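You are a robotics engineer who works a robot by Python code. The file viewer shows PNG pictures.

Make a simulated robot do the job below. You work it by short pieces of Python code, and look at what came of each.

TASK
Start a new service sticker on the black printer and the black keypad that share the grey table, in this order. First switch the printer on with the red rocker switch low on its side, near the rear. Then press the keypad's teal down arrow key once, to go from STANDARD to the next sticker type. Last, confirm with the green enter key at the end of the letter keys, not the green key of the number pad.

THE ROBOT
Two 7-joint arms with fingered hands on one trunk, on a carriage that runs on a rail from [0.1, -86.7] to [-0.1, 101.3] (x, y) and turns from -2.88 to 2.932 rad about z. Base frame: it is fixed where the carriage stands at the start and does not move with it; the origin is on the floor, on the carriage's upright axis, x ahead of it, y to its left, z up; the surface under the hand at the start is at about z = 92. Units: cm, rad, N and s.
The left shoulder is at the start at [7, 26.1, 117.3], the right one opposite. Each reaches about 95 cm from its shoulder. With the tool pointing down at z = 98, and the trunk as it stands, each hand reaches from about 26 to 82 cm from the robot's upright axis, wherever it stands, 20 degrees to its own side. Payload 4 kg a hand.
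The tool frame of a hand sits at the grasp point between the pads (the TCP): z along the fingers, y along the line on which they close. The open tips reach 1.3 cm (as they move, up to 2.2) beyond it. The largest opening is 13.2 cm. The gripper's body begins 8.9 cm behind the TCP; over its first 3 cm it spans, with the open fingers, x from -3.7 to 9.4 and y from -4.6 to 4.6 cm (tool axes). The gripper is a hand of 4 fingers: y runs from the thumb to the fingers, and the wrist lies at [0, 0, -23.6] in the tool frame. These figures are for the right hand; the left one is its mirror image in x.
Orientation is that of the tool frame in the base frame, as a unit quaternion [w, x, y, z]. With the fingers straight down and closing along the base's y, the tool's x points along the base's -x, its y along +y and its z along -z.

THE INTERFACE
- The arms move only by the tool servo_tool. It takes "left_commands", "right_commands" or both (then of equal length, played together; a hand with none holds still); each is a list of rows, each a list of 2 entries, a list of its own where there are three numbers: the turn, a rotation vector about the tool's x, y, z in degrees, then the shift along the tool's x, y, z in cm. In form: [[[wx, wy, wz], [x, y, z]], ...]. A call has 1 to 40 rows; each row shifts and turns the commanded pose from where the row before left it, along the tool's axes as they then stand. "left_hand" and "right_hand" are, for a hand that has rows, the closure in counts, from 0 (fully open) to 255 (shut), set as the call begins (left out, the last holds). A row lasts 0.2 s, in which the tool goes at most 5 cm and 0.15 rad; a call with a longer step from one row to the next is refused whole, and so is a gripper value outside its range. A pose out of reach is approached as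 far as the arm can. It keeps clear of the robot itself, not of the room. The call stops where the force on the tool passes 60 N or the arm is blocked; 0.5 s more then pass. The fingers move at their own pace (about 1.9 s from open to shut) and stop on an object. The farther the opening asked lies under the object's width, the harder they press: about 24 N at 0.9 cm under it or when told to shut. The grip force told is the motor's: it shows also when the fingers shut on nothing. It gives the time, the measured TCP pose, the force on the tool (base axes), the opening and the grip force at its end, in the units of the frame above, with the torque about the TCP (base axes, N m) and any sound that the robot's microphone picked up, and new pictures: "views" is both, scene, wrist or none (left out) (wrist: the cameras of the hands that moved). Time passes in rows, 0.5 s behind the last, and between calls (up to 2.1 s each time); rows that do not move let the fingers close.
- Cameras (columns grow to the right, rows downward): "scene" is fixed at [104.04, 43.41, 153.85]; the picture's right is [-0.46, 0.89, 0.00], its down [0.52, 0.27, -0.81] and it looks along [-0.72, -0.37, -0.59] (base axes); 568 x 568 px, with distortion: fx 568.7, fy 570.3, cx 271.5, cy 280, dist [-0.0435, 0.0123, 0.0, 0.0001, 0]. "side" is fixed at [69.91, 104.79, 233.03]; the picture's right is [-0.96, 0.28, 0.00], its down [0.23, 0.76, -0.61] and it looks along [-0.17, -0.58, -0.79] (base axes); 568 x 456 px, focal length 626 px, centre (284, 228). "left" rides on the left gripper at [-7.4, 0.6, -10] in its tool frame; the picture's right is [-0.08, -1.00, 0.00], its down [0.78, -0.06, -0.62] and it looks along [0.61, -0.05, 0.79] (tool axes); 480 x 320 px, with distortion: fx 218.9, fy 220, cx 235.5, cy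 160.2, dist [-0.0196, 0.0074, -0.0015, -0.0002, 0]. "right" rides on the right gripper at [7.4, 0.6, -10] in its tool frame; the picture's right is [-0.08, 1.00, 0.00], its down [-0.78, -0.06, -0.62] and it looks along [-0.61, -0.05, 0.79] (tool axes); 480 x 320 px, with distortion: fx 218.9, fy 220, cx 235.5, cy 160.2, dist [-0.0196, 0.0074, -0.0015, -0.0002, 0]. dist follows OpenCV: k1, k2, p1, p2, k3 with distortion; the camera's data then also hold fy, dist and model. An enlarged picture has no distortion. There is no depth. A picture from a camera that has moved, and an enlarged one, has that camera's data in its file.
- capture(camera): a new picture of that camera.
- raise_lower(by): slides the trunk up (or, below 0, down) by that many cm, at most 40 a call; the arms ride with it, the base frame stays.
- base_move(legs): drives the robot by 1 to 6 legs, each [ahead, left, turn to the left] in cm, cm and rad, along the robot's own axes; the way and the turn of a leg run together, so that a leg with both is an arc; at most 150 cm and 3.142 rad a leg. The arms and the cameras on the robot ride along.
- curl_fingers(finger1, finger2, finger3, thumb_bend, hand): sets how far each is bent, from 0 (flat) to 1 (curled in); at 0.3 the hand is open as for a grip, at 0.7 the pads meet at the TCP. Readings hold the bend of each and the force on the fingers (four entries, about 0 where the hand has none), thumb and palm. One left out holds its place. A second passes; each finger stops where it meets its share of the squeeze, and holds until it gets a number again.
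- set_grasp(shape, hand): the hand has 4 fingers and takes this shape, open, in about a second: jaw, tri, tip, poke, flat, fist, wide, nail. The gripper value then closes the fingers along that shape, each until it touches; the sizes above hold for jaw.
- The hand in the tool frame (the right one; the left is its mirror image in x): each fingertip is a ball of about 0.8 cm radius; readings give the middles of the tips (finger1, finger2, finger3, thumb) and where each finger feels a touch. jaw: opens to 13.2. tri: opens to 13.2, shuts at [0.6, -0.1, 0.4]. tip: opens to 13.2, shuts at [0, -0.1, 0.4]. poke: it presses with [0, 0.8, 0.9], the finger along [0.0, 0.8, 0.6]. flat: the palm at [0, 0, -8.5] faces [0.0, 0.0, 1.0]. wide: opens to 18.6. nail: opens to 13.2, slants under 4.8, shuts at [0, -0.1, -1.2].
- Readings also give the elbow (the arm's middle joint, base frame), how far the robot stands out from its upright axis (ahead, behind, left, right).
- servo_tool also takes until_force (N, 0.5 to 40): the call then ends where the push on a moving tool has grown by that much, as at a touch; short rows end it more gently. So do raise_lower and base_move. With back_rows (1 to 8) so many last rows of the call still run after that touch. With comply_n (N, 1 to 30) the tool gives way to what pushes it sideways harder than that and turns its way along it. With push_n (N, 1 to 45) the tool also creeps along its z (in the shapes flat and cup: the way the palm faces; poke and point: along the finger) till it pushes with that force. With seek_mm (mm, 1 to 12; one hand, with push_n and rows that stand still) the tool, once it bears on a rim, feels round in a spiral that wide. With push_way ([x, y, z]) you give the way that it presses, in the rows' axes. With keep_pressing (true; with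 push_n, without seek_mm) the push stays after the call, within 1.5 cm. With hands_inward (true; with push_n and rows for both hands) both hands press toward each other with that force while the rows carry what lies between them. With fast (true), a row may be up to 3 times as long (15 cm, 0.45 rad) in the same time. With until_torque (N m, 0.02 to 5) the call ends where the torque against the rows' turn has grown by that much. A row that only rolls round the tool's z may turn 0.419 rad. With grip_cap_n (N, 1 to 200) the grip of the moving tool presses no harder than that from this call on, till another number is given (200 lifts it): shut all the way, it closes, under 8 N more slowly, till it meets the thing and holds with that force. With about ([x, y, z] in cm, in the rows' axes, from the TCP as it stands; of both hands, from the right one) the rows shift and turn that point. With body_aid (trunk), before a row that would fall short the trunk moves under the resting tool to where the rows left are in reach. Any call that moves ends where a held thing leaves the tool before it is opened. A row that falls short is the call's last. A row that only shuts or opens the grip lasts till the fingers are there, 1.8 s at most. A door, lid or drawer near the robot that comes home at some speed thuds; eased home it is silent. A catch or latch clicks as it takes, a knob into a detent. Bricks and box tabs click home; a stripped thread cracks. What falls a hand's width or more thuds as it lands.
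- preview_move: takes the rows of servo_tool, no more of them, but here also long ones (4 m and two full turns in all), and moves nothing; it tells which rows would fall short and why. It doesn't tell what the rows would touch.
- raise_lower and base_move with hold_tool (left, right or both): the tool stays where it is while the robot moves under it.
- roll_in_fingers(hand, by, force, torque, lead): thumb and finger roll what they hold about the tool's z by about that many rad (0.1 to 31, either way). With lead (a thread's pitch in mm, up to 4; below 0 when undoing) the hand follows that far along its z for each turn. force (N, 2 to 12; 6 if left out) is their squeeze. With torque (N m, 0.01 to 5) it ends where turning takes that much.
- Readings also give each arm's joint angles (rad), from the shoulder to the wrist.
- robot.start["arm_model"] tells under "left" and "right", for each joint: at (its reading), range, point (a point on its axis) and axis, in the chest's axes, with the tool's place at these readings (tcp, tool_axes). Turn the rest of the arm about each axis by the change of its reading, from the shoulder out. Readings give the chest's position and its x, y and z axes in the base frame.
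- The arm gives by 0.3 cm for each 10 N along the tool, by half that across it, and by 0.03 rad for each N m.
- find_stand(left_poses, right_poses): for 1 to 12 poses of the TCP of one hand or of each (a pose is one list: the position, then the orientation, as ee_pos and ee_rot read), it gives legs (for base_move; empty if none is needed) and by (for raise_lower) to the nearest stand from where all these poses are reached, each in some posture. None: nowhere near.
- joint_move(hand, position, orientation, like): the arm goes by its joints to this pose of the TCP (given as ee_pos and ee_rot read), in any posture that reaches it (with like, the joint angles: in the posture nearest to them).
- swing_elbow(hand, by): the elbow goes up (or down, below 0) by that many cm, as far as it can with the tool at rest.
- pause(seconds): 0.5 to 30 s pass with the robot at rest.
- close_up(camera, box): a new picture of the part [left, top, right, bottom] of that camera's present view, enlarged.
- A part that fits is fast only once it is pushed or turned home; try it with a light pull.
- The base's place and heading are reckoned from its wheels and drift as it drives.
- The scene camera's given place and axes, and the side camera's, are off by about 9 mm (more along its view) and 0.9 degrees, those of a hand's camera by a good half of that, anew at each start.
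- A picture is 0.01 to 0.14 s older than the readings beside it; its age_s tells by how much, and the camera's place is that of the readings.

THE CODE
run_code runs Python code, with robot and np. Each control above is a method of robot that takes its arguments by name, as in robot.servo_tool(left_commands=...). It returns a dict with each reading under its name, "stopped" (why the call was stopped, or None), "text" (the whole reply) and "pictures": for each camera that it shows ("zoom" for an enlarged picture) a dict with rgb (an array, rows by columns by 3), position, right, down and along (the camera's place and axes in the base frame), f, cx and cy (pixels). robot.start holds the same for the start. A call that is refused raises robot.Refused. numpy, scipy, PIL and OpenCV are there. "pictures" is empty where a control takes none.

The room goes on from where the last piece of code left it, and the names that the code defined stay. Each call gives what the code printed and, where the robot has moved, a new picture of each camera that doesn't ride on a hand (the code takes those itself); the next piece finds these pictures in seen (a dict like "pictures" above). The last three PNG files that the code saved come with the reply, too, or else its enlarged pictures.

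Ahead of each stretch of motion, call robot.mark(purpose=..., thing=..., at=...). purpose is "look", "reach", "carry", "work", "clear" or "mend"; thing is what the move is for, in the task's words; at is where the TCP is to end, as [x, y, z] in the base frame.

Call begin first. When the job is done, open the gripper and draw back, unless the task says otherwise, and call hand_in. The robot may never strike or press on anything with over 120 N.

Request:
begin()

```text
The code runs in /workdir/runs/start0.
time_s: 0.0
left_ee_pos: [54.64, 36.42, 121.61]
left_ee_rot: [0.0, 0.0, 1.0, 0.0]
left_wrist_force: [0.4, 0.3, -0.1]
left_torque: [0.01, -0.01, 0.01]
left_gripper_width: 13.16
left_finger_force: 0.0
left_shape: jaw
left_bend: [0.3, 0.3, 0.3, 0.3]
left_finger forces: [0.1, 0.0, 0.0, 0.0, 0.2, 0.1]
left_fingertips: [[-2.22, 7.39, 0.57], [0.03, 7.35, 0.49], [2.32, 7.44, 0.44], [-0.08, -7.62, 0.43]]
left_joint angles: [2.107, 0.873, -1.621, 1.285, -1.328, 2.011, -1.114]
left_elbow: [29.65, 52.58, 130.51]
right_ee_pos: [61.17, -10.3, 115.48]
right_ee_rot: [0.0, 0.0, 1.0, 0.0]
right_wrist_force: [0.5, -0.1, 0.6]
right_torque: [-0.02, 0.0, 0.02]
right_gripper_width: 13.2
right_finger_force: 0.1
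right_shape: jaw
right_bend: [0.3, 0.3, 0.3, 0.3]
right_finger forces: [0.0, 0.0, 0.0, 0.0, 0.0, 0.1]
right_fingertips: [[2.38, 7.32, 0.47], [-0.08, 7.38, 0.46], [-2.3, 7.48, 0.5], [0.0, -7.62, 0.42]]
right_joint angles: [1.796, 0.305, -1.306, 1.073, -1.534, 1.965, 2.374]
right_elbow: [42.17, -34.24, 126.44]
trunk travel left (down, up): [-65.0, 29.0]
robot x, y, heading: [-0.13, -0.0, 0.0]
stands out: [71.2, 21.9, 122.3, 107.7]
chest position: [-0.02, 0.07, 117.21]
chest axes: [[1.0, 0.0, 0.0], [0.0, 1.0, 0.0], [0.0, 0.0, 1.0]]
at 0 s; pictures: scene, side
```

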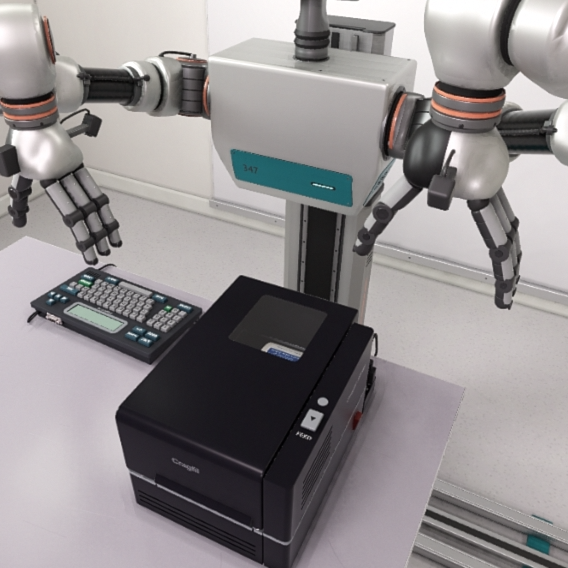

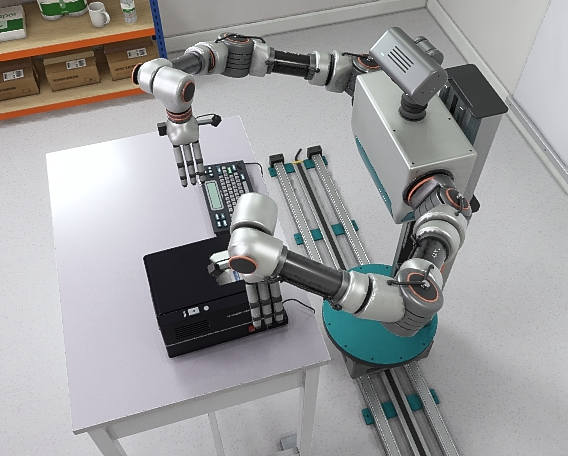

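```python
from PIL import Image
import numpy as np
def save(p,name): Image.fromarray(p['rgb']).save(name)
P={}
r=robot.close_up(camera='scene',box=[20,250,210,380]); P['kp']=r['pictures']['zoom']; save(P['kp'],'kp.png')
r=robot.close_up(camera='scene',box=[300,340,400,460]); P['sw']=r['pictures']['zoom']; save(P['sw'],'sw.png')
r=robot.close_up(camera='side',box=[200,280,310,360]); P['sw2']=r['pictures']['zoom']; save(P['sw2'],'sw2.png')
for k,p in P.items(): print(k,p['rgb'].shape,{a:b for a,b in p.items() if a!='rgb'})
print(robot.start.keys())
print(robot.start['arm_model'])
```

```text
kp (568, 568, 3) {'position': array([104.04,  43.41, 153.85]), 'right': array([-0.4586,  0.8887,  0.    ]), 'down': array([ 0.5237,  0.2702, -0.8079]), 'along': array([-0.718 , -0.3705, -0.5893]), 'f': 1679.0, 'cx': 749.5, 'cy': 179.9, 'age_s': 0.074}
sw (568, 568, 3) {'position': array([104.04,  43.41, 153.85]), 'right': array([-0.4586,  0.8887,  0.    ]), 'down': array([ 0.5237,  0.2702, -0.8079]), 'along': array([-0.718 , -0.3705, -0.5893]), 'f': 2674.5, 'cx': -87.3, 'cy': -281.7, 'age_s': 0.074}
sw2 (456, 568, 3) {'position': array([ 69.91, 104.79, 233.03]), 'right': array([-0.9588,  0.2841,  0.    ]), 'down': array([ 0.2256,  0.7616, -0.6075]), 'along': array([-0.1726, -0.5825, -0.7943]), 'f': 3234.6, 'cx': 433.7, 'cy': -247.1, 'age_s': 0.075}
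dict_keys(['stopped', 'text', 'time_s', 'left_ee_pos', 'left_ee_rot', 'left_wrist_force', 'left_torque', 'left_gripper_width', 'left_finger_force', 'left_shape', 'left_bend', 'left_finger forces', 'left_fingertips', 'left_joint angles', 'left_elbow', 'right_ee_pos', 'right_ee_rot', 'right_wrist_force', 'right_torque', 'right_gripper_width', 'right_finger_force', 'right_shape', 'right_bend', 'right_finger forces', 'right_fingertips', 'right_joint angles', 'right_elbow', 'trunk travel left (down, up)', 'robot x, y, heading', 'stands out', 'chest position', 'chest axes', 'pictures', 'arm_model'])
{'left': {'at': [2.10644, 0.87266, -1.62176, 1.28491, -1.32854, 2.00992, -1.113], 'range': [[-1.15192, 2.96706], [-0.40143, 2.56563], [-2.56563, 2.56563], [0.03491, 2.51327], [-2.86234, 2.86234], [-2.00713, 2.00713], [-3.00197, 3.00197]], 'point': [[7.0, 18.79, 0.0], [7.0, 26.1, 0.0], [13.18, 34.66, 3.67], [29.74, 52.63, 13.31], [39.38, 51.27, 18.49], [54.76, 36.48, 28.04], [54.76, 36.48, 22.54]], 'axis': [[0.0, -1.0, 0.0], [-0.5104, 0.0, 0.8599], [-0.5528, -0.766, -0.3281], [0.4762, 0.0328, -0.8787], [-0.812, 0.3999, -0.4252], [0.4418, 0.8971, -0.0001], [0.0001, 0.0001, 1.0]], 'slides': [False, False, False, False, False, False, False], 'tcp': [54.76, 36.48, 4.41], 'tool_axes': [[-1.0, -0.0001, 0.0001], [-0.0001, 1.0, -0.0001], [-0.0001, -0.0001, -1.0]]}, 'right': {'at': [1.79612, 0.30613, -1.30463, 1.07268, -1.53432, 1.96489, 2.37365], 'range': [[-1.15192, 2.96706], [-0.40143, 2.56563], [-2.56563, 2.56563], [0.03491, 2.51327], [-2.86234, 2.86234], [-2.00713, 2.00713], [-3.00197, 3.00197]], 'point': [[7.0, -18.8, 0.0], [7.0, -26.11, 0.0], [17.39, -29.47, 2.38], [42.33, -34.45, 8.94], [51.34, -29.64, 13.11], [61.09, -10.22, 21.73], [61.09, -10.22, 16.23]], 'axis': [[0.0, -1.0, 0.0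], [0.2233, 0.0, -0.9747], [0.9294, -0.3014, 0.213], [-0.2927, -0.2508, 0.9227], [0.6415, 0.6641, 0.384], [-0.7193, 0.6947, 0.0001], [-0.0001, 0.0, -1.0]], 'slides': [False, False, False, False, False, False, False], 'tcp': [61.09, -10.22, -1.9], 'tool_axes': [[-1.0, 0.0, 0.0001], [0.0, 1.0, 0.0], [-0.0001, 0.0, -1.0]]}}
at 0 s; pictures: kp.png, sw.png, sw2.png
```

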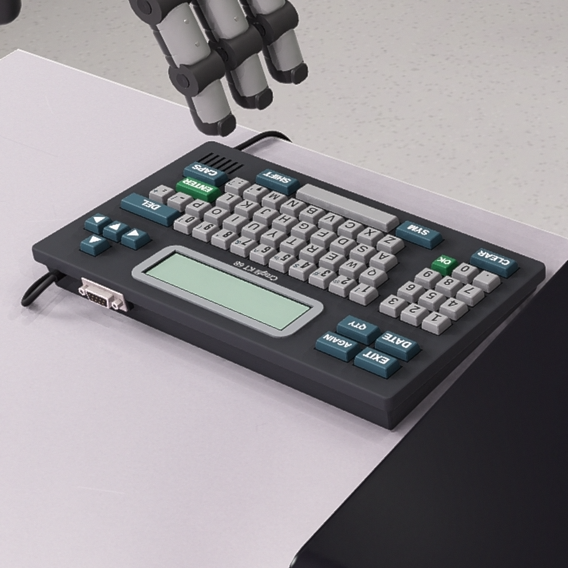

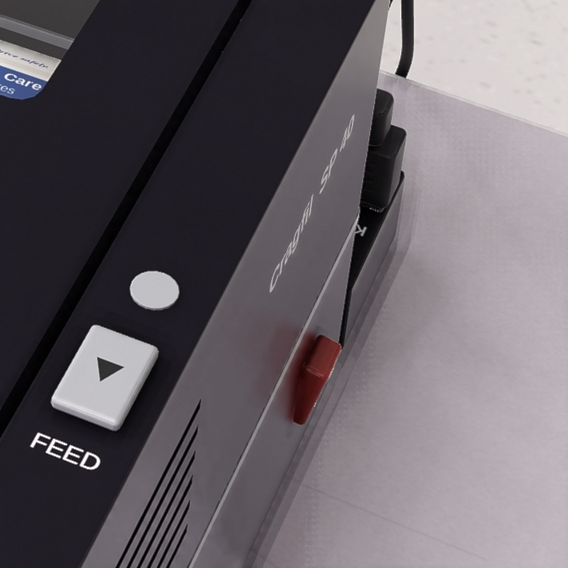

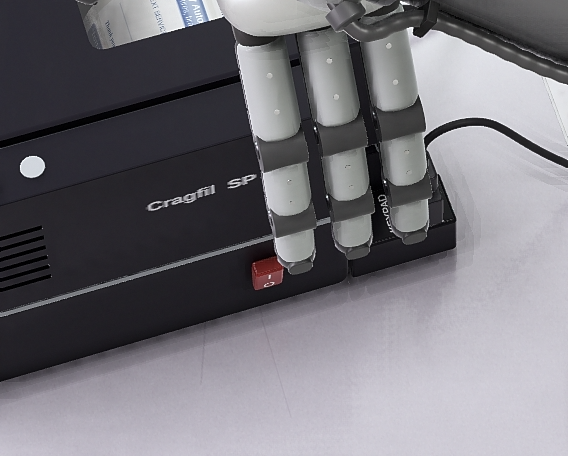

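```python
r=robot.capture(camera='left'); P['L0']=r['pictures']['left']; save(P['L0'],'L0.png')
r=robot.capture(camera='right'); P['R0']=r['pictures']['right']; save(P['R0'],'R0.png')
r=robot.close_up(camera='side',box=[180,150,280,250]); P['kp2']=r['pictures']['zoom']; save(P['kp2'],'kp2.png')
for k in ['L0','R0','kp2']: p=P[k]; print(k,p['rgb'].shape,{a:b for a,b in p.items() if a!='rgb'})
print({k:{a:b for a,b in p.items() if a!='rgb'} for k,p in robot.start['pictures'].items()})
```

```text
L0 (320, 480, 3) {'position': array([ 62.22,  37.09, 131.61]), 'right': array([ 7.660e-02, -9.971e-01,  9.000e-04]), 'down': array([-0.7849, -0.0598,  0.6167]), 'along': array([-0.6148, -0.048 , -0.7872]), 'f': 218.9, 'cx': 235.5, 'cy': 160.2, 'fy': 220.0, 'dist': array([-0.0196,  0.0074, -0.0015, -0.0002,  0.    ]), 'model': 'radial', 'age_s': 0.032}
R0 (320, 480, 3) {'position': array([ 53.62,  -9.66, 125.3 ]), 'right': array([7.79e-02, 9.97e-01, 5.00e-04]), 'down': array([ 0.7848, -0.0617,  0.6167]), 'along': array([ 0.6149, -0.0477, -0.7872]), 'f': 218.9, 'cx': 235.5, 'cy': 160.2, 'fy': 220.0, 'dist': array([-0.0196,  0.0074, -0.0015, -0.0002,  0.    ]), 'model': 'radial', 'age_s': 0.039}
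kp2 (456, 568, 3) {'position': array([ 69.91, 104.79, 233.03]), 'right': array([-0.9588,  0.2841,  0.    ]), 'down': array([ 0.2256,  0.7616, -0.6075]), 'along': array([-0.1726, -0.5825, -0.7943]), 'f': 2856.5, 'cx': 530.2, 'cy': 355.7, 'age_s': 0.075}
{'scene': {'position': array([104.04,  43.41, 153.85]), 'right': array([-0.4586,  0.8887,  0.    ]), 'down': array([ 0.5237,  0.2702, -0.8079]), 'along': array([-0.718 , -0.3705, -0.5893]), 'f': 568.7, 'cx': 271.5, 'cy': 280.0, 'fy': 570.3, 'dist': array([-0.0435,  0.0123,  0.    ,  0.0001,  0.    ]), 'model': 'radial', 'age_s': 0.074}, 'right': {'position': array([ 53.62,  -9.66, 125.3 ]), 'right': array([7.79e-02, 9.97e-01, 5.00e-04]), 'down': array([ 0.7848, -0.0617,  0.6167]), 'along': array([ 0.6149, -0.0477, -0.7872]), 'f': 218.9, 'cx': 235.5, 'cy': 160.2, 'fy': 220.0, 'dist': array([-0.0196,  0.0074, -0.0015, -0.0002,  0.    ]), 'model': 'radial', 'age_s': 0.039}, 'left': {'position': array([ 62.22,  37.09, 131.61]), 'right': array([ 7.660e-02, -9.971e-01,  9.000e-04]), 'down': array([-0.7849, -0.0598,  0.6167]), 'along': array([-0.6148, -0.048 , -0.7872]), 'f': 218.9, 'cx': 235.5, 'cy': 160.2, 'fy': 220.0, 'dist': array([-0.0196,  0.0074, -0.0015, -0.0002,  0.    ]), 'model': 'radial', 'age_s': 0.032}, 'side': {'position': array([ 69.91, 104.79, 233.03]), 'right': array([-0.9588,  0.2841,  0.    ]), 'down': array([ 0.2256,  0.7616, -0.6075]), 'along': array([-0.1726, -0.5825, -0.7943]), 'f': 626.4, 'cx': 284.0, 'cy': 228.0, 'age_s': 0.075}}
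at 0 s; pictures: L0.png, R0.png, kp2.png
```

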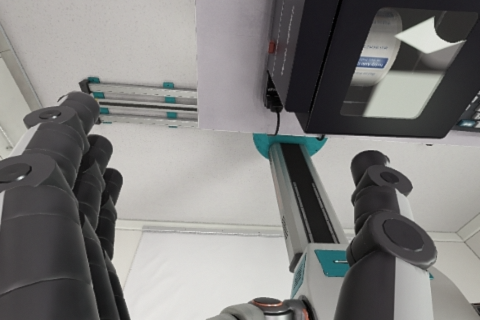

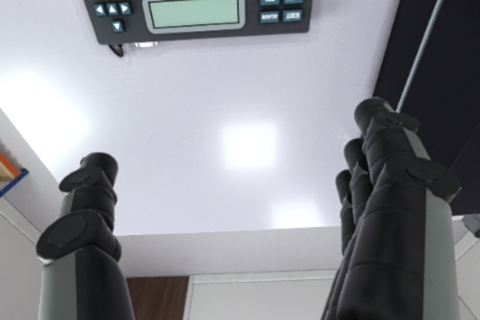

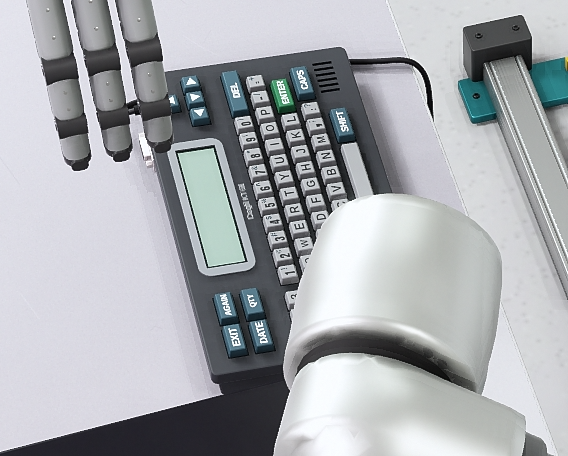

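```python
def zoom(cam,box,name):
    r=robot.close_up(camera=cam,box=box); p=r['pictures']['zoom']; P[name]=p; save(p,name+'.png'); return p
zoom('scene',[35,260,115,340],'a1')
zoom('right',[80,0,180,70],'a2')
zoom('side',[195,155,250,200],'a3')
for k in ['a1','a2','a3']: p=P[k]; print(k,p['rgb'].shape,{a:b for a,b in p.items() if a!='rgb'})
```

```text
a1 (568, 568, 3) {'position': array([104.04,  43.41, 153.85]), 'right': array([-0.4586,  0.8887,  0.    ]), 'down': array([ 0.5237,  0.2702, -0.8079]), 'along': array([-0.718 , -0.3705, -0.5893]), 'f': 3969.5, 'cx': 1663.9, 'cy': 143.7, 'age_s': 0.074}
a2 (320, 480, 3) {'position': array([ 53.62,  -9.66, 125.3 ]), 'right': array([7.79e-02, 9.97e-01, 5.00e-04]), 'down': array([ 0.7848, -0.0617,  0.6167]), 'along': array([ 0.6149, -0.0477, -0.7872]), 'f': 991.0, 'cx': 721.4, 'cy': 727.1, 'age_s': 0.039}
a3 (456, 568, 3) {'position': array([ 69.91, 104.79, 233.03]), 'right': array([-0.9588,  0.2841,  0.    ]), 'down': array([ 0.2256,  0.7616, -0.6075]), 'along': array([-0.1726, -0.5825, -0.7943]), 'f': 6347.8, 'cx': 907.2, 'cy': 739.7, 'age_s': 0.075}
at 0 s; pictures: a1.png, a2.png, a3.png
```

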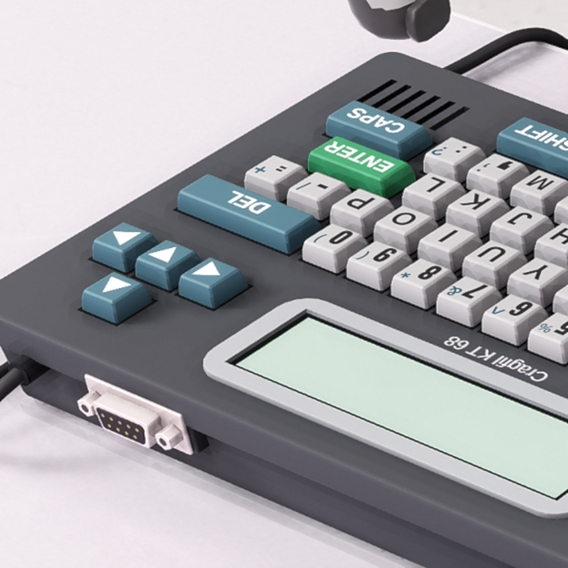

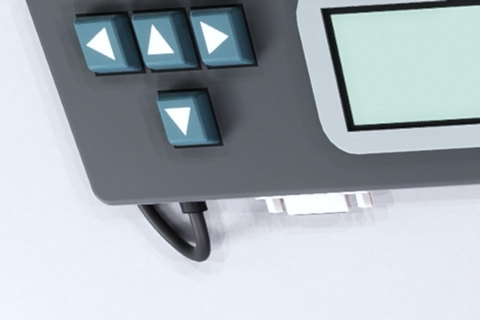

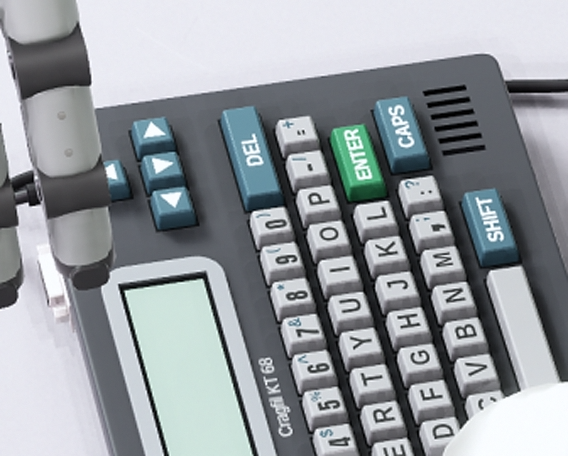

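```python
zoom('scene',[330,390,390,450],'s1')
zoom('left',[235,15,315,95],'s2')
zoom('side',[232,315,272,347],'s3')
for k in ['s1','s2','s3']: p=P[k]; print(k,p['rgb'].shape,{a:b for a,b in p.items() if a!='rgb'})
```

```text
s1 (568, 568, 3) {'position': array([104.04,  43.41, 153.85]), 'right': array([-0.4586,  0.8887,  0.    ]), 'down': array([ 0.5237,  0.2702, -0.8079]), 'along': array([-0.718 , -0.3705, -0.5893]), 'f': 5333.9, 'cx': -549.6, 'cy': -1030.9, 'age_s': 0.074}
s2 (320, 480, 3) {'position': array([ 62.22,  37.09, 131.61]), 'right': array([ 7.660e-02, -9.971e-01,  9.000e-04]), 'down': array([-0.7849, -0.0598,  0.6167]), 'along': array([-0.6148, -0.048 , -0.7872]), 'f': 871.7, 'cx': 81.4, 'cy': 578.5, 'age_s': 0.032}
s3 (456, 568, 3) {'position': array([ 69.91, 104.79, 233.03]), 'right': array([-0.9588,  0.2841,  0.    ]), 'down': array([ 0.2256,  0.7616, -0.6075]), 'along': array([-0.1726, -0.5825, -0.7943]), 'f': 8895.2, 'cx': 738.4, 'cy': -1234.6, 'age_s': 0.075}
at 0 s; pictures: s1.png, s2.png, s3.png
```

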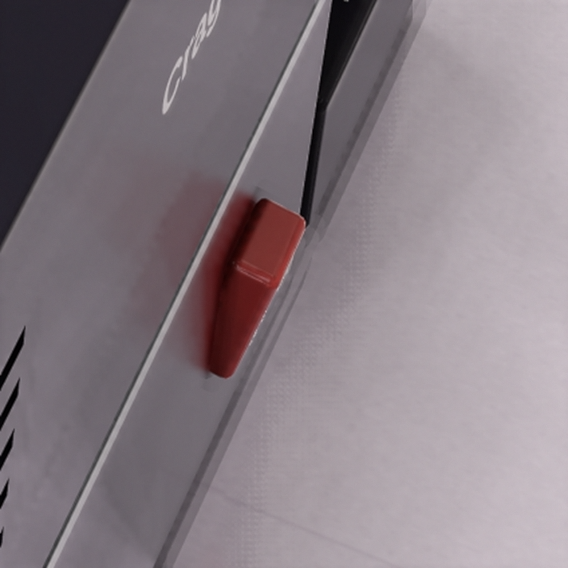

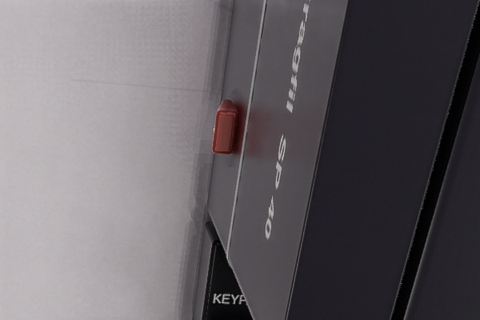

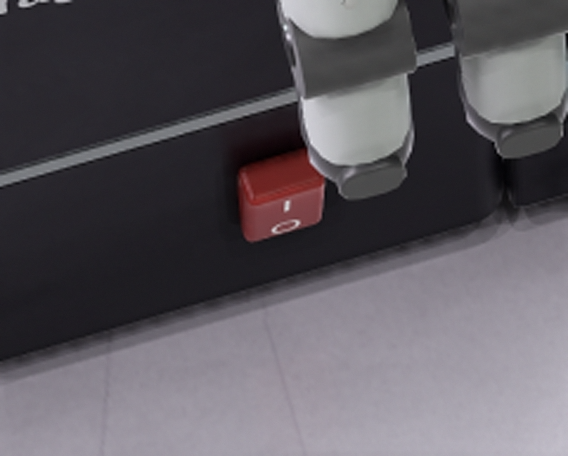

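```python
import cv2
def ray(p,u,v):
    if 'dist' in p:
        K=np.array([[p['f'],0,p['cx']],[0,p.get('fy',p['f']),p['cy']],[0,0,1]])
        x,y=cv2.undistortPoints(np.array([[[u,v]]],float),K,np.array(p['dist'],float))[0,0]
    else:
        x=(u-p['cx'])/p['f']; y=(v-p['cy'])/p['f']
    d=np.array(p['along'])+x*np.array(p['right'])+y*np.array(p['down'])
    return np.array(p['position'],float), d/np.linalg.norm(d)
def tri(*obs):
    A=np.zeros((3,3));b=np.zeros(3);R=[]
    for k,u,v in obs:
        o,d=ray(P[k],u,v);M=np.eye(3)-np.outer(d,d);A+=M;b+=M@o;R.append((o,M))
    X=np.linalg.solve(A,b)
    return X.round(2),[round(float(np.linalg.norm(M@(X-o))),2) for o,M in R]
def onz(k,u,v,z):
    o,d=ray(P[k],u,v);return (o+d*(z-o[2])/d[2]).round(2)
def proj(k,X):
    p=P[k] if isinstance(k,str) else k
    v=np.array(X,float)-p['position']; z=v@p['along']; x=v@p['right']/z;y=v@p['down']/z
    if 'dist' in p:
        k1,k2,p1,p2,k3=p['dist'];r2=x*x+y*y;s=1+k1*r2+k2*r2*r2+k3*r2**3
        x,y=x*s+2*p1*x*y+p2*(r2+2*x*x),y*s+p1*(r2+2*y*y)+2*p2*x*y
    return np.array([p['f']*x+p['cx'],p.get('fy',p['f'])*y+p['cy']]).round(1)
P['scene0']=robot.start['pictures']['scene'];P['side0']=robot.start['pictures']['side']
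print('down',tri(('a1',163,254),('a2',159,41),('a3',161,165)), tri(('a1',163,254),('a2',159,41)))
print('right',tri(('a1',125,237),('a2',100,43),('a3',152,130)))
print('left',tri(('a1',208,268),('a2',213,37),('a3',172,200)))
print('up',tri(('a1',115,284),('a2',179,119)))
print('enter',tri(('a1',360,157),('a3',352,155)))
print('del',tri(('a1',248,202),('a3',251,150)))
print('rocker top outer front',tri(('s1',277,284),('s2',217,112),('s3',247,203)))
print('rocker top outer rear',tri(('s1',305,220),('s2',213,152),('s3',325,184)))
print('rocker bottom front',tri(('s1',229,377),('s2',223,100),('s3',248,241)))
print('rocker top inner front',tri(('s1',233,263),('s2',237,111),('s3',240,170)))
print('led',tri(('sw',154,290),('sw2',32,166)))
```

```text
down (array([ 54.43, -22.78,  96.01]), [0.48, 0.61, 0.73]) (array([ 54.06, -23.06,  96.06]), [0.38, 0.38])
right (array([ 54.36, -24.12,  96.07]), [0.51, 0.66, 0.74])
left (array([ 54.41, -21.41,  96.  ]), [0.52, 0.63, 0.77])
up (array([ 55.62, -23.08,  96.27]), [0.45, 0.45])
enter (array([ 49.73, -20.08,  97.  ]), [0.03, 0.03])
del (array([ 52.53, -20.94,  97.19]), [0.05, 0.05])
rocker top outer front (array([56.81, 31.84, 97.03]), [0.45, 0.25, 0.63])
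rocker top outer rear (array([55.45, 31.76, 96.86]), [0.45, 0.23, 0.62])
rocker bottom front (array([56.81, 31.36, 94.79]), [0.47, 0.2, 0.62])
rocker top inner front (array([56.83, 31.2 , 97.09]), [0.45, 0.19, 0.62])
led (array([ 66.25,  30.18, 108.96]), [0.49, 0.49])
at 0 s; pictures: none, as the robot has not moved
```

```python
robot.mark(purpose='reach',thing='red rocker switch',at=[56.1,35.0,97.0])
r=robot.set_grasp(shape='poke',hand='left'); print(r['text'])
r=robot.capture(camera='left'); P['L1']=r['pictures']['left']; save(P['L1'],'L1.png')
zoom('scene',[340,100,568,328],'h1')
zoom('side',[190,220,330,340],'h2')
```

```text
time_s: 1.6
left_ee_pos: [54.64, 36.42, 121.61]
left_ee_rot: [0.0, 0.0, 1.0, 0.0]
left_wrist_force: [0.0, -0.7, 0.1]
left_torque: [0.01, 0.0, -0.01]
left_gripper_width: 0.0
left_finger_force: 0.0
left_shape: poke
left_bend: [0.81, 0.81, 0.81, 0.95]
left_finger forces: [0.0, 0.1, 0.0, 0.0, 0.1, 0.0]
left_fingertips: [[-2.28, 0.86, -3.25], [-0.06, 0.92, -3.27], [2.25, 0.99, -3.26], [-0.03, 0.27, 0.27]]
left_joint angles: [2.107, 0.873, -1.621, 1.285, -1.328, 2.011, -1.114]
left_elbow: [29.65, 52.58, 130.51]
right_ee_pos: [61.17, -10.31, 115.48]
right_ee_rot: [0.0, 0.0, 1.0, 0.0]
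right_wrist_force: [0.0, 0.3, 0.1]
right_torque: [0.0, 0.0, 0.0]
right_gripper_width: 13.2
right_finger_force: 0.1
right_shape: jaw
right_bend: [0.3, 0.3, 0.3, 0.3]
right_finger forces: [0.1, 0.0, 0.0, 0.0, 0.0, 0.0]
right_fingertips: [[2.38, 7.32, 0.47], [-0.08, 7.38, 0.46], [-2.3, 7.48, 0.5], [0.0, -7.62, 0.42]]
right_joint angles: [1.796, 0.305, -1.306, 1.073, -1.534, 1.965, 2.374]
right_elbow: [42.17, -34.24, 126.44]
trunk travel left (down, up): [-65.0, 29.0]
robot x, y, heading: [-0.13, -0.0, 0.0]
stands out: [71.2, 21.9, 122.3, 107.7]
chest position: [-0.02, 0.07, 117.21]
chest axes: [[1.0, 0.0, 0.0], [0.0, 1.0, 0.0], [0.0, 0.0, 1.0]]
at 2 s; pictures: scene, side, L1.png, h1.png, h2.png
```

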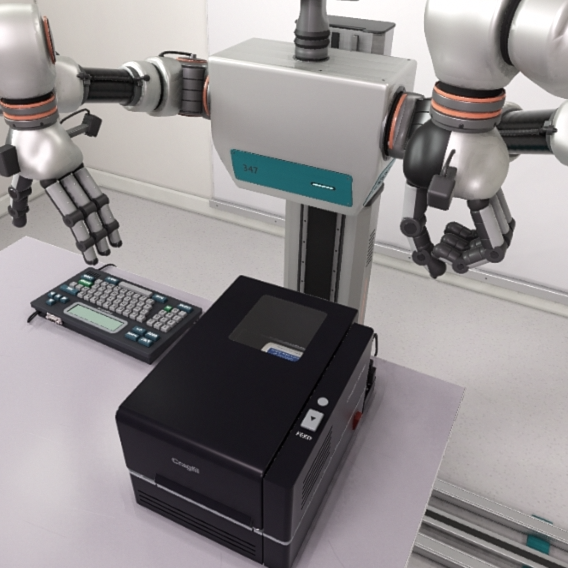

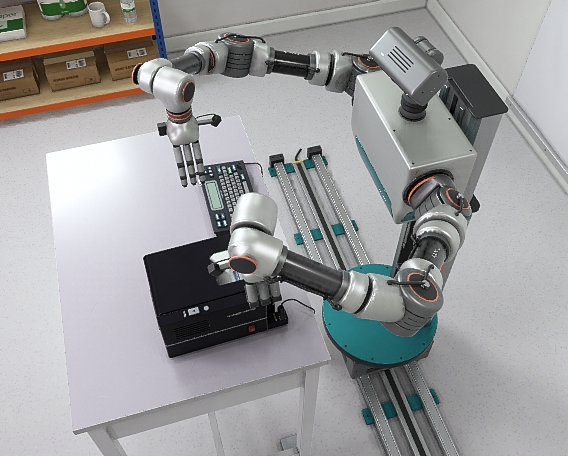

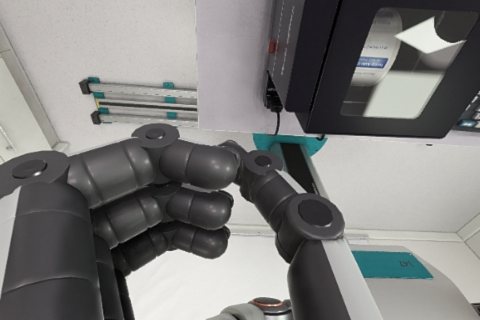

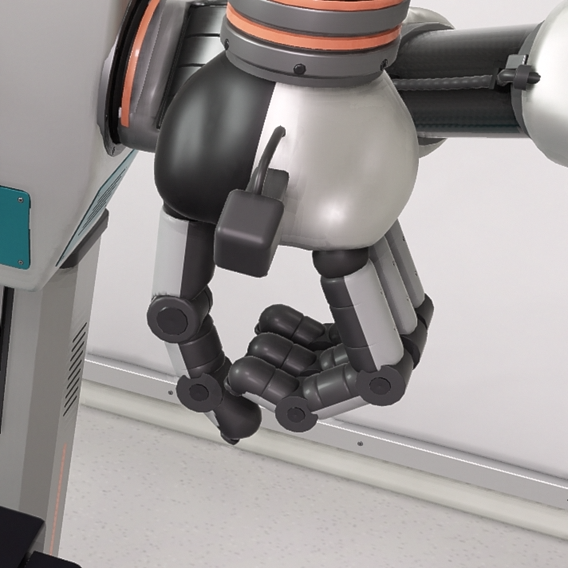

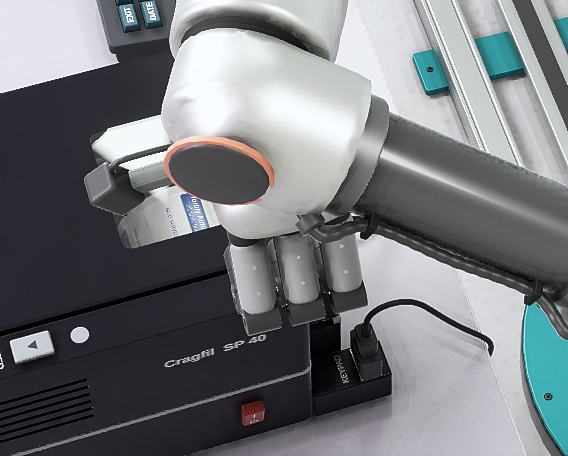

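```python
p=zoom('scene',[395,195,515,295],'h3')
p=zoom('left',[170,110,320,210],'h4')
from scipy.spatial.transform import Rotation as Rot
def q2R(q): return Rot.from_quat([q[1],q[2],q[3],q[0]]).as_matrix()
def R2q(R):
    q=Rot.from_matrix(R).as_quat(); return [float(q[3]),float(q[0]),float(q[1]),float(q[2])]
T=np.array(r0['left_ee_pos']) if 'r0' in globals() else np.array([54.64,36.42,121.61]); R=q2R([0,0,1,0])
for nm,t in [('thumb',[-0.03,.27,.27]),('press',[0,.8,.9]),('f1',[-2.28,.86,-3.25]),('f2',[0,.9,-3.27]),('f3',[2.25,.99,-3.26])]:
    X=T+R@np.array(t); print(nm,X,proj('h3',X),proj('h4',X))
```

```text
thumb [ 54.67  36.69 121.34] [196.9 382.8] [198.4 138.7]
press [ 54.64  37.22 120.71] [216.7 412.5] [170.8 118.6]
f1 [ 56.92  37.28 124.86] [228.5 302.9] [159.5 158.4]
f2 [ 54.64  37.32 124.88] [257.1 249.1] [151.3 284.8]
f3 [ 52.39  37.41 124.87] [285.9 200.8] [142.3 377.5]
at 2 s; pictures: h3.png, h4.png
```

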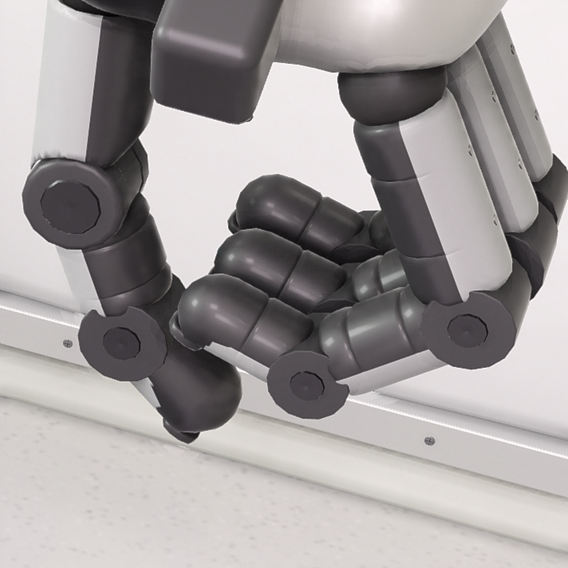

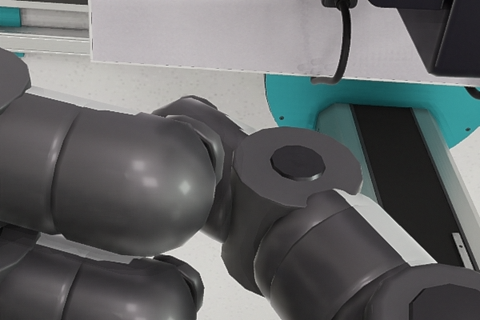

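```python
print('top edge L',onz('s2',346,0,109),onz('s2',289,320,109))
print('grey L',onz('s2',267,0,99),onz('s2',228,258,99))
print('grey scene',onz('s1',322,0,99),onz('s1',47,568,99))
print('grey side',onz('s3',0,180,99),onz('s3',455,50,99))
def inplane(k,u,v,T,R,xval):
    o,d=ray(P[k],u,v); o=R.T@(o-T); d=R.T@d; return (o+d*(xval-o[0])/d[0]).round(2)
for nm,u,v,x in [('ball',205,395,0),('nail',185,440,0),('thumbIP',122,343,-0.9),('thumbMP',69,207,-1),('DIP',305,385,-3.1),('PIP',468,327,-3.2),('f1tip',215,310,-2.3)]:
    print(nm,inplane('h3',u,v,T,R,x))
def toolR(z,y):
    z=np.array(z,float);z/=np.linalg.norm(z);y=np.array(y,float);y-=z*(y@z);y/=np.linalg.norm(y);return np.column_stack([np.cross(y,z),y,z])
from scipy.spatial.transform import Slerp
def rows_from(poses,T0,R0):
    rows=[];T=np.array(T0,float);R=R0
    for T1,R1 in poses:
        w=Rot.from_matrix(R.T@R1).as_rotvec(degrees=True); s=R.T@(np.array(T1)-T)
        rows.append([[float(a) for a in w],[float(a) for a in s]]);T=np.array(T1,float);R=R1
    return rows
def bez(pts,t):
    pts=[np.array(p,float) for p in pts]
    while len(pts)>1: pts=[(1-t)*a+t*b for a,b in zip(pts[:-1],pts[1:])]
    return pts[0]
def path(pts,R0,R1,n,rot_end=1.0):
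    sl=Slerp([0,1],Rot.from_matrix([R0,R1]));out=[]
    for i in range(1,n+1):
        t=i/n; s=0.5*t+0.5*(3*t*t-2*t**3)
        out.append((bez(pts,s),sl(min(1,s/rot_end)).as_matrix()))
    return out
a=np.radians(28)
for yaw in [0,10,20]:
    b=np.radians(yaw)
    RL=toolR([np.sin(b)*np.cos(a),-np.cos(b)*np.cos(a),-np.sin(a)],[np.cos(b),np.sin(b),0])
    ps=path([T,[55,44,112],[56,36.5,97.5]],R,RL,20)
    rows=rows_from(ps,T,R)
    print(yaw,np.degrees(Rot.from_matrix(R.T@RL).magnitude()))
    print(robot.preview_move(left_commands=rows)['text'])
```

```text
top edge L [ 60.88  31.21 109.  ] [ 53.74  30.85 109.  ]
grey L [60.1  31.08 99.  ] [52.14 30.86 99.  ]
grey scene [53.14 30.68 99.  ] [63.65 30.87 99.  ]
grey side [61.31 31.83 99.  ] [53.27 31.61 99.  ]
ball [0.   0.48 0.54]
nail [0.   0.27 1.81]
thumbIP [-0.9 -1.3 -0.8]
thumbMP [-1.   -2.86 -3.78]
DIP [-3.1   2.73 -2.35]
PIP [-3.2   5.36 -4.58]
f1tip [-2.3   0.63 -3.03]
0 105.38265329685444
every row is in reach
left fingertips at the last pose, as now bent (base frame): [[57.0, 38.3, 101.1], [57.0, 39.4, 99.1], [57.1, 40.5, 97.1], [56.4, 36.3, 97.5]]
10 97.91354417099524
every row is in reach
left fingertips at the last pose, as now bent (base frame): [[56.7, 38.4, 101.1], [56.5, 39.5, 99.0], [56.4, 40.6, 97.0], [56.5, 36.3, 97.4]]
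20 90.80043554823712
left hand would fall short: row 19 (row 19: joint 7 at its end (1 is at the shoulder); short by 0.7 cm and 0.035 rad; another posture of the arm reaches the last pose; with body_aid the robot looks for a place from which the rows are in reach)
left fingertips at the last pose, as now bent (base frame): [[56.4, 38.5, 101.1], [56.0, 39.5, 99.1], [55.7, 40.6, 97.0], [56.5, 36.4, 97.4]]
at 2 s; pictures: scene, side
```

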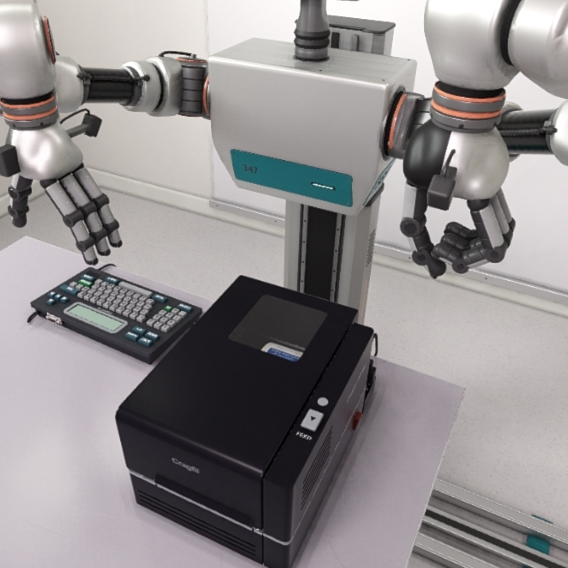

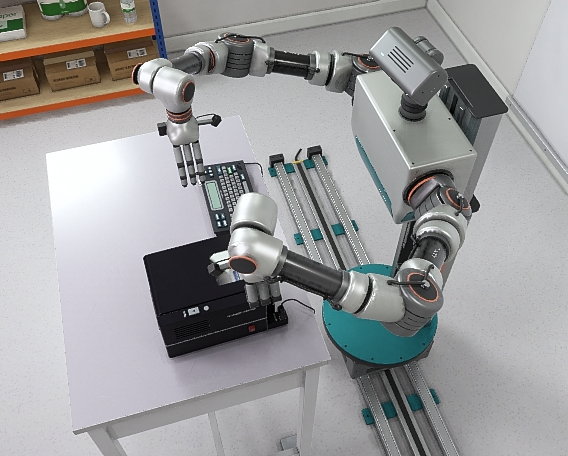

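```python
a=np.radians(28)
RL=toolR([0,-np.cos(a),-np.sin(a)],[1,0,0])
goal=np.array([55.9,36.0,96.8])
ps=path([T,[55,43,114],[55.9,43,99],goal],R,RL,18,rot_end=0.9)
hand=np.array([[x,y,z] for x in(-4,4) for y in(-4.6,6.8) for z in(-13.8,-2)]+[[0,0,1.3]]+[[-9.6,y,z] for y in(-2,3) for z in(-13,-8.5)])
for Tt,Rt in ps:
    W=Tt+hand@Rt.T; low=W[W[:,2]<112]
    print(Tt.round(1),'miny',low[:,1].min().round(1) if len(low) else None,'minz',W[:,2].min().round(1))
rows=rows_from(ps,T,R)
print(max(np.linalg.norm(r_[0]) for r_ in rows),max(np.linalg.norm(r_[1]) for r_ in rows))
pv=robot.preview_move(left_commands=rows_from(ps+[(goal+[0,-4.5,0],RL)],T,R));print(pv['text'])
```

```text
[ 54.7  37.  120.9] miny None minz 119.6
[ 54.7  37.8 119.8] miny None minz 118.5
[ 54.8  38.5 118.6] miny None minz 117.3
[ 54.9  39.3 117.1] miny None minz 115.8
[ 55.   39.9 115.3] miny None minz 114.1
[ 55.1  40.5 113.4] miny None minz 112.2
[ 55.2  41.  111.4] miny 40.4 minz 110.1
[ 55.3  41.2 109.3] miny 40.6 minz 107.5
[ 55.4  41.3 107.2] miny 40.6 minz 105.0
[ 55.5  41.2 105.2] miny 37.7 minz 102.7
[ 55.6  40.9 103.3] miny 38.0 minz 100.6
[ 55.7  40.4 101.6] miny 38.2 minz 98.8
[ 55.8  39.8 100.2] miny 38.2 minz 97.4
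[55.8 39.  99. ] miny 37.9 minz 96.3
[55.9 38.2 98.1] miny 37.1 minz 95.5
[55.9 37.4 97.5] miny 36.3 minz 94.9
[55.9 36.7 97.1] miny 35.5 minz 94.5
[55.9 36.  96.8] miny 34.9 minz 94.2
8.111300093722226 2.1260411117242013
every row is in reach
left fingertips at the last pose, as now bent (base frame): [[56.9, 33.3, 100.4], [56.9, 34.4, 98.4], [57.0, 35.5, 96.3], [56.3, 31.3, 96.7]]
at 2 s; pictures: scene, side
```

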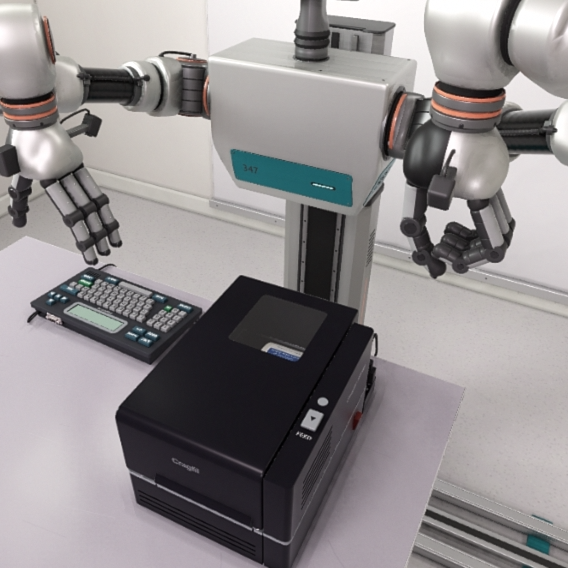

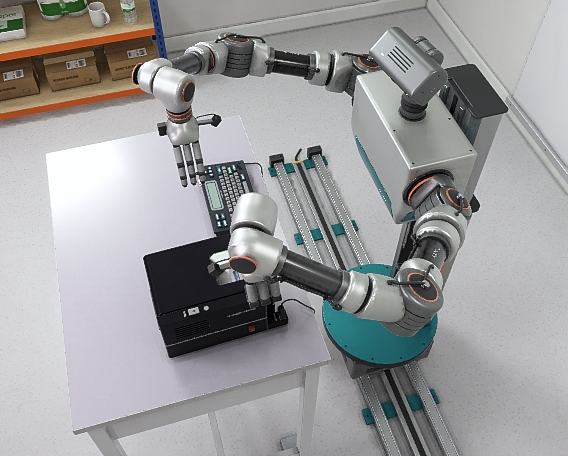

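```python
robot.mark(purpose='reach',thing='red rocker switch',at=[float(v) for v in goal])
r=robot.servo_tool(left_commands=rows,views='wrist'); last=r
def show(r,h):
    print(r['stopped'],*[f"{k}: {r[k]}" for k in [h+'_ee_pos',h+'_ee_rot',h+'_wrist_force',h+'_fingertips',h+'_joint angles',h+'_elbow','chest position']],sep='\n')
show(r,'left')
P['L2']=r['pictures']['left']; save(P['L2'],'L2.png')
zoom('scene',[335,370,435,470],'s4')
u,v=proj('L2',[56.1,31.8,96.5]);print(u,v)
zoom('left',[int(u-75),int(v-40),int(u+75),int(v+60)],'s5');
```

```text
None
left_ee_pos: [56.11, 35.95, 96.85]
left_ee_rot: [0.364, 0.606, 0.607, -0.363]
left_wrist_force: [0.2, 0.1, 0.6]
left_fingertips: [[-2.24, 1.05, -3.35], [0.04, 1.18, -3.26], [2.29, 1.17, -3.33], [0.01, 0.04, 0.29]]
left_joint angles: [0.611, 0.702, -0.019, 1.171, -1.405, 1.916, -3.0]
left_elbow: [25.97, 50.14, 95.56]
chest position: [-0.01, 0.07, 117.17]
237.2 97.1
at 6 s; pictures: scene, side, L2.png, s4.png, s5.png
```

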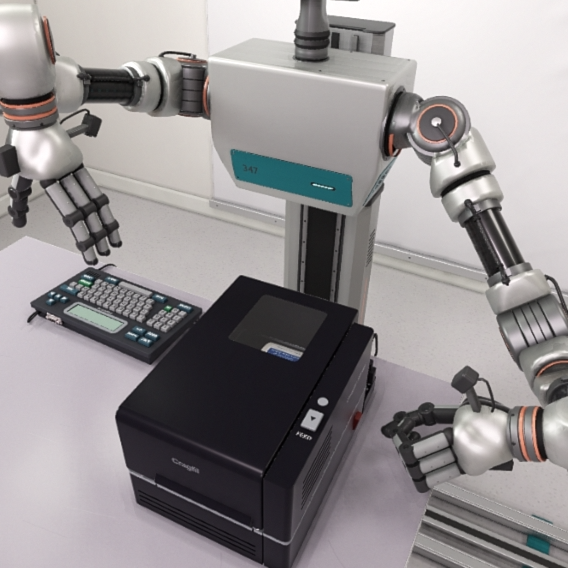

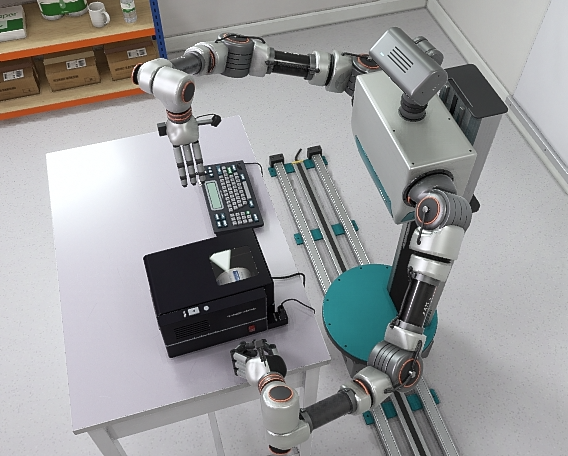

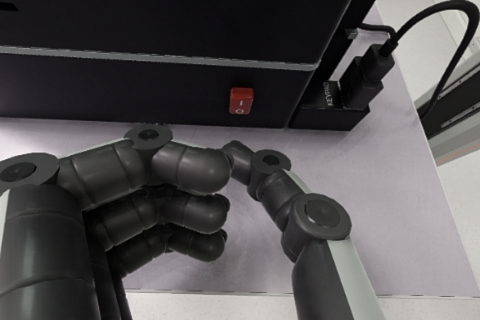

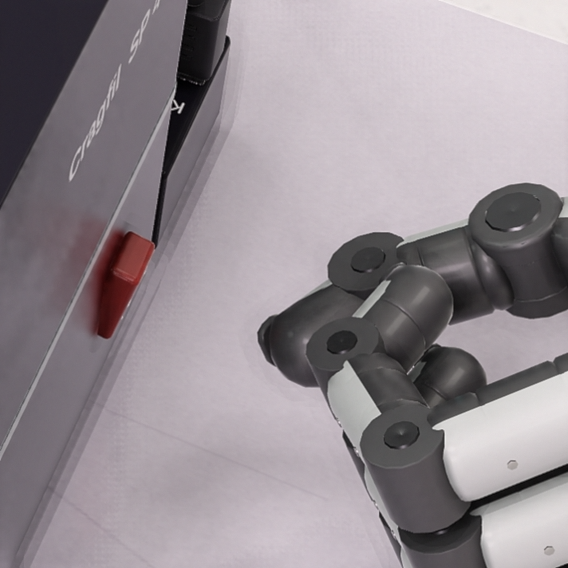

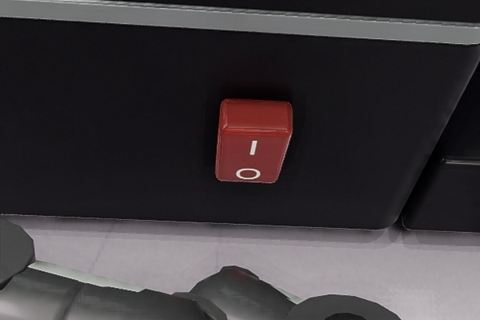

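```python
print('top outer front',tri(('s4',138,280),('s5',221,131)), tri(('s2',217,112),('s5',221,131)))
print('top outer rear',tri(('s4',154,243),('s5',291,134)), tri(('s2',213,152),('s5',291,134)))
print('bottom front',tri(('s4',110,338),('s5',216,180)))
print('nail',tri(('s4',260,335),('s5',236,267)))
print('thumbIP',tri(('s4',367,259),('L2',270,160)))
print('DIP',tri(('s4',341,342),('L2',148,135)))
print('thumbMP',tri(('s4',511,211),('L2',322,213)))
T2=np.array(last['left_ee_pos']);R2=q2R(last['left_ee_rot'])
for nm,t in [('thumb',[0,.04,.29]),('nail',[0,0,1.25])]:
    X=T2+R2@np.array(t);print(nm,X.round(2),proj('s4',X),proj('s5',X))
zoom('side',[225,310,295,380],'s6');
```

```text
top outer front (array([56.33, 31.57, 96.56]), [0.33, 0.33]) (array([56.46, 31.68, 96.26]), [0.03, 0.03])
top outer rear (array([54.87, 31.4 , 96.32]), [0.25, 0.25]) (array([55.05, 31.58, 96.18]), [0.04, 0.04])
bottom front (array([56.35, 31.14, 94.31]), [0.34, 0.34])
nail (array([55.93, 34.42, 95.93]), [0.27, 0.27])
thumbIP (array([54.08, 36.2 , 97.42]), [0.36, 0.36])
DIP (array([ 59.44,  36.92, 100.77]), [0.45, 0.45])
thumbMP (array([52.01, 38.95, 98.34]), [0.48, 0.48])
thumb [56.15 35.69 96.71] [322.9 350.6] [231.2 293.5]
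nail [56.11 34.85 96.26] [284.3 348.6] [233.4 264.6]
at 6 s; pictures: s6.png
```

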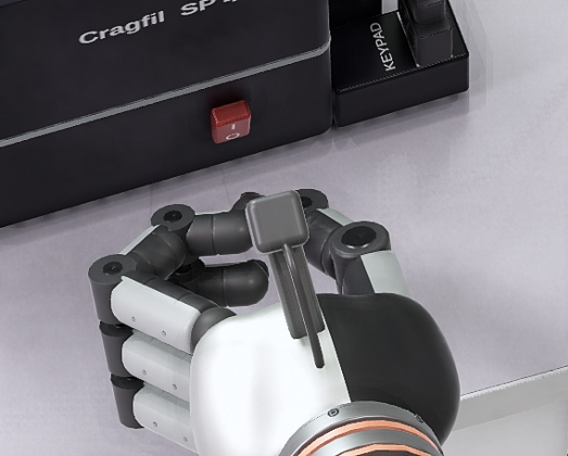

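```python
cur=np.array(last['left_ee_pos']);Rc=q2R(last['left_ee_rot'])
d=[[-0.15,-0.8,-0.03],[-0.28,-1.6,-0.06],[-0.3,-2.1,-0.08],[-0.3,-2.4,-0.08]]+[[-0.3,-2.4-0.1*i,-0.08] for i in range(1,16)]
rows=rows_from([(cur+np.array(x),Rc) for x in d],cur,Rc)
print(robot.preview_move(left_commands=rows)['text'])
robot.mark(purpose='work',thing='red rocker switch',at=[55.8,32.4,96.8])
r=robot.servo_tool(left_commands=rows,until_force=7,views='wrist'); last=r
print(r['text'])
P['L3']=r['pictures']['left']; save(P['L3'],'L3.png')
zoom('scene',[330,385,400,455],'s7')
zoom('scene',[20,250,210,380],'kp3');
```

```text
every row is in reach
left fingertips at the last pose, as now bent (base frame): [[56.8, 33.9, 100.4], [56.8, 35.0, 98.4], [56.8, 36.1, 96.3], [55.7, 31.8, 96.7]]
time_s: 10.0
left_ee_pos: [55.69, 32.85, 96.91]
left_ee_rot: [0.363, 0.607, 0.606, -0.365]
left_wrist_force: [-0.1, 2.6, 0.6]
left_torque: [0.02, 0.0, 0.0]
left_gripper_width: 0.0
left_finger_force: 0.1
left_shape: poke
left_bend: [0.81, 0.81, 0.81, 0.34]
left_finger forces: [0.0, 0.0, 0.0, 0.1, 3.2, 0.1]
left_fingertips: [[-2.24, 1.05, -3.35], [0.04, 1.18, -3.26], [2.29, 1.17, -3.33], [0.01, 0.04, 0.29]]
left_touch: [-, -, -, [-0.57, 0.28, 1.35]]
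left_joint angles: [0.585, 0.752, -0.147, 1.271, -1.297, 1.784, -2.951]
left_elbow: [24.74, 51.09, 96.15]
right_ee_pos: [61.16, -10.26, 115.5]
right_ee_rot: [0.0, 0.0, 1.0, 0.0]
right_wrist_force: [0.8, 0.0, -0.4]
right_torque: [-0.01, -0.01, -0.01]
right_gripper_width: 13.2
right_finger_force: 0.0
right_shape: jaw
right_bend: [0.3, 0.3, 0.3, 0.3]
right_finger forces: [0.0, 0.0, 0.0, 0.1, 0.0, 0.0]
right_fingertips: [[2.38, 7.32, 0.47], [-0.08, 7.38, 0.46], [-2.3, 7.48, 0.5], [0.0, -7.62, 0.42]]
right_joint angles: [1.798, 0.305, -1.304, 1.072, -1.534, 1.965, 2.374]
right_elbow: [42.17, -34.24, 126.44]
left joints allow a turn about the tool's z of: [0.0, -6.109]
trunk travel left (down, up): [-64.9, 29.1]
robot x, y, heading: [-0.13, -0.0, 0.0]
stands out: [71.2, 21.8, 122.3, 107.7]
chest position: [-0.05, 0.07, 117.25]
chest axes: [[1.0, -0.0001, 0.0001], [0.0001, 1.0, -0.0005], [-0.0001, 0.0005, 1.0]]
heard: click
stopped in row 16 (left hand): the force on the tool changed by as much as was asked; the commanded pose now lies on the row's line, as far along as the tool got
at 10 s; pictures: scene, side, L3.png, s7.png, kp3.png
```

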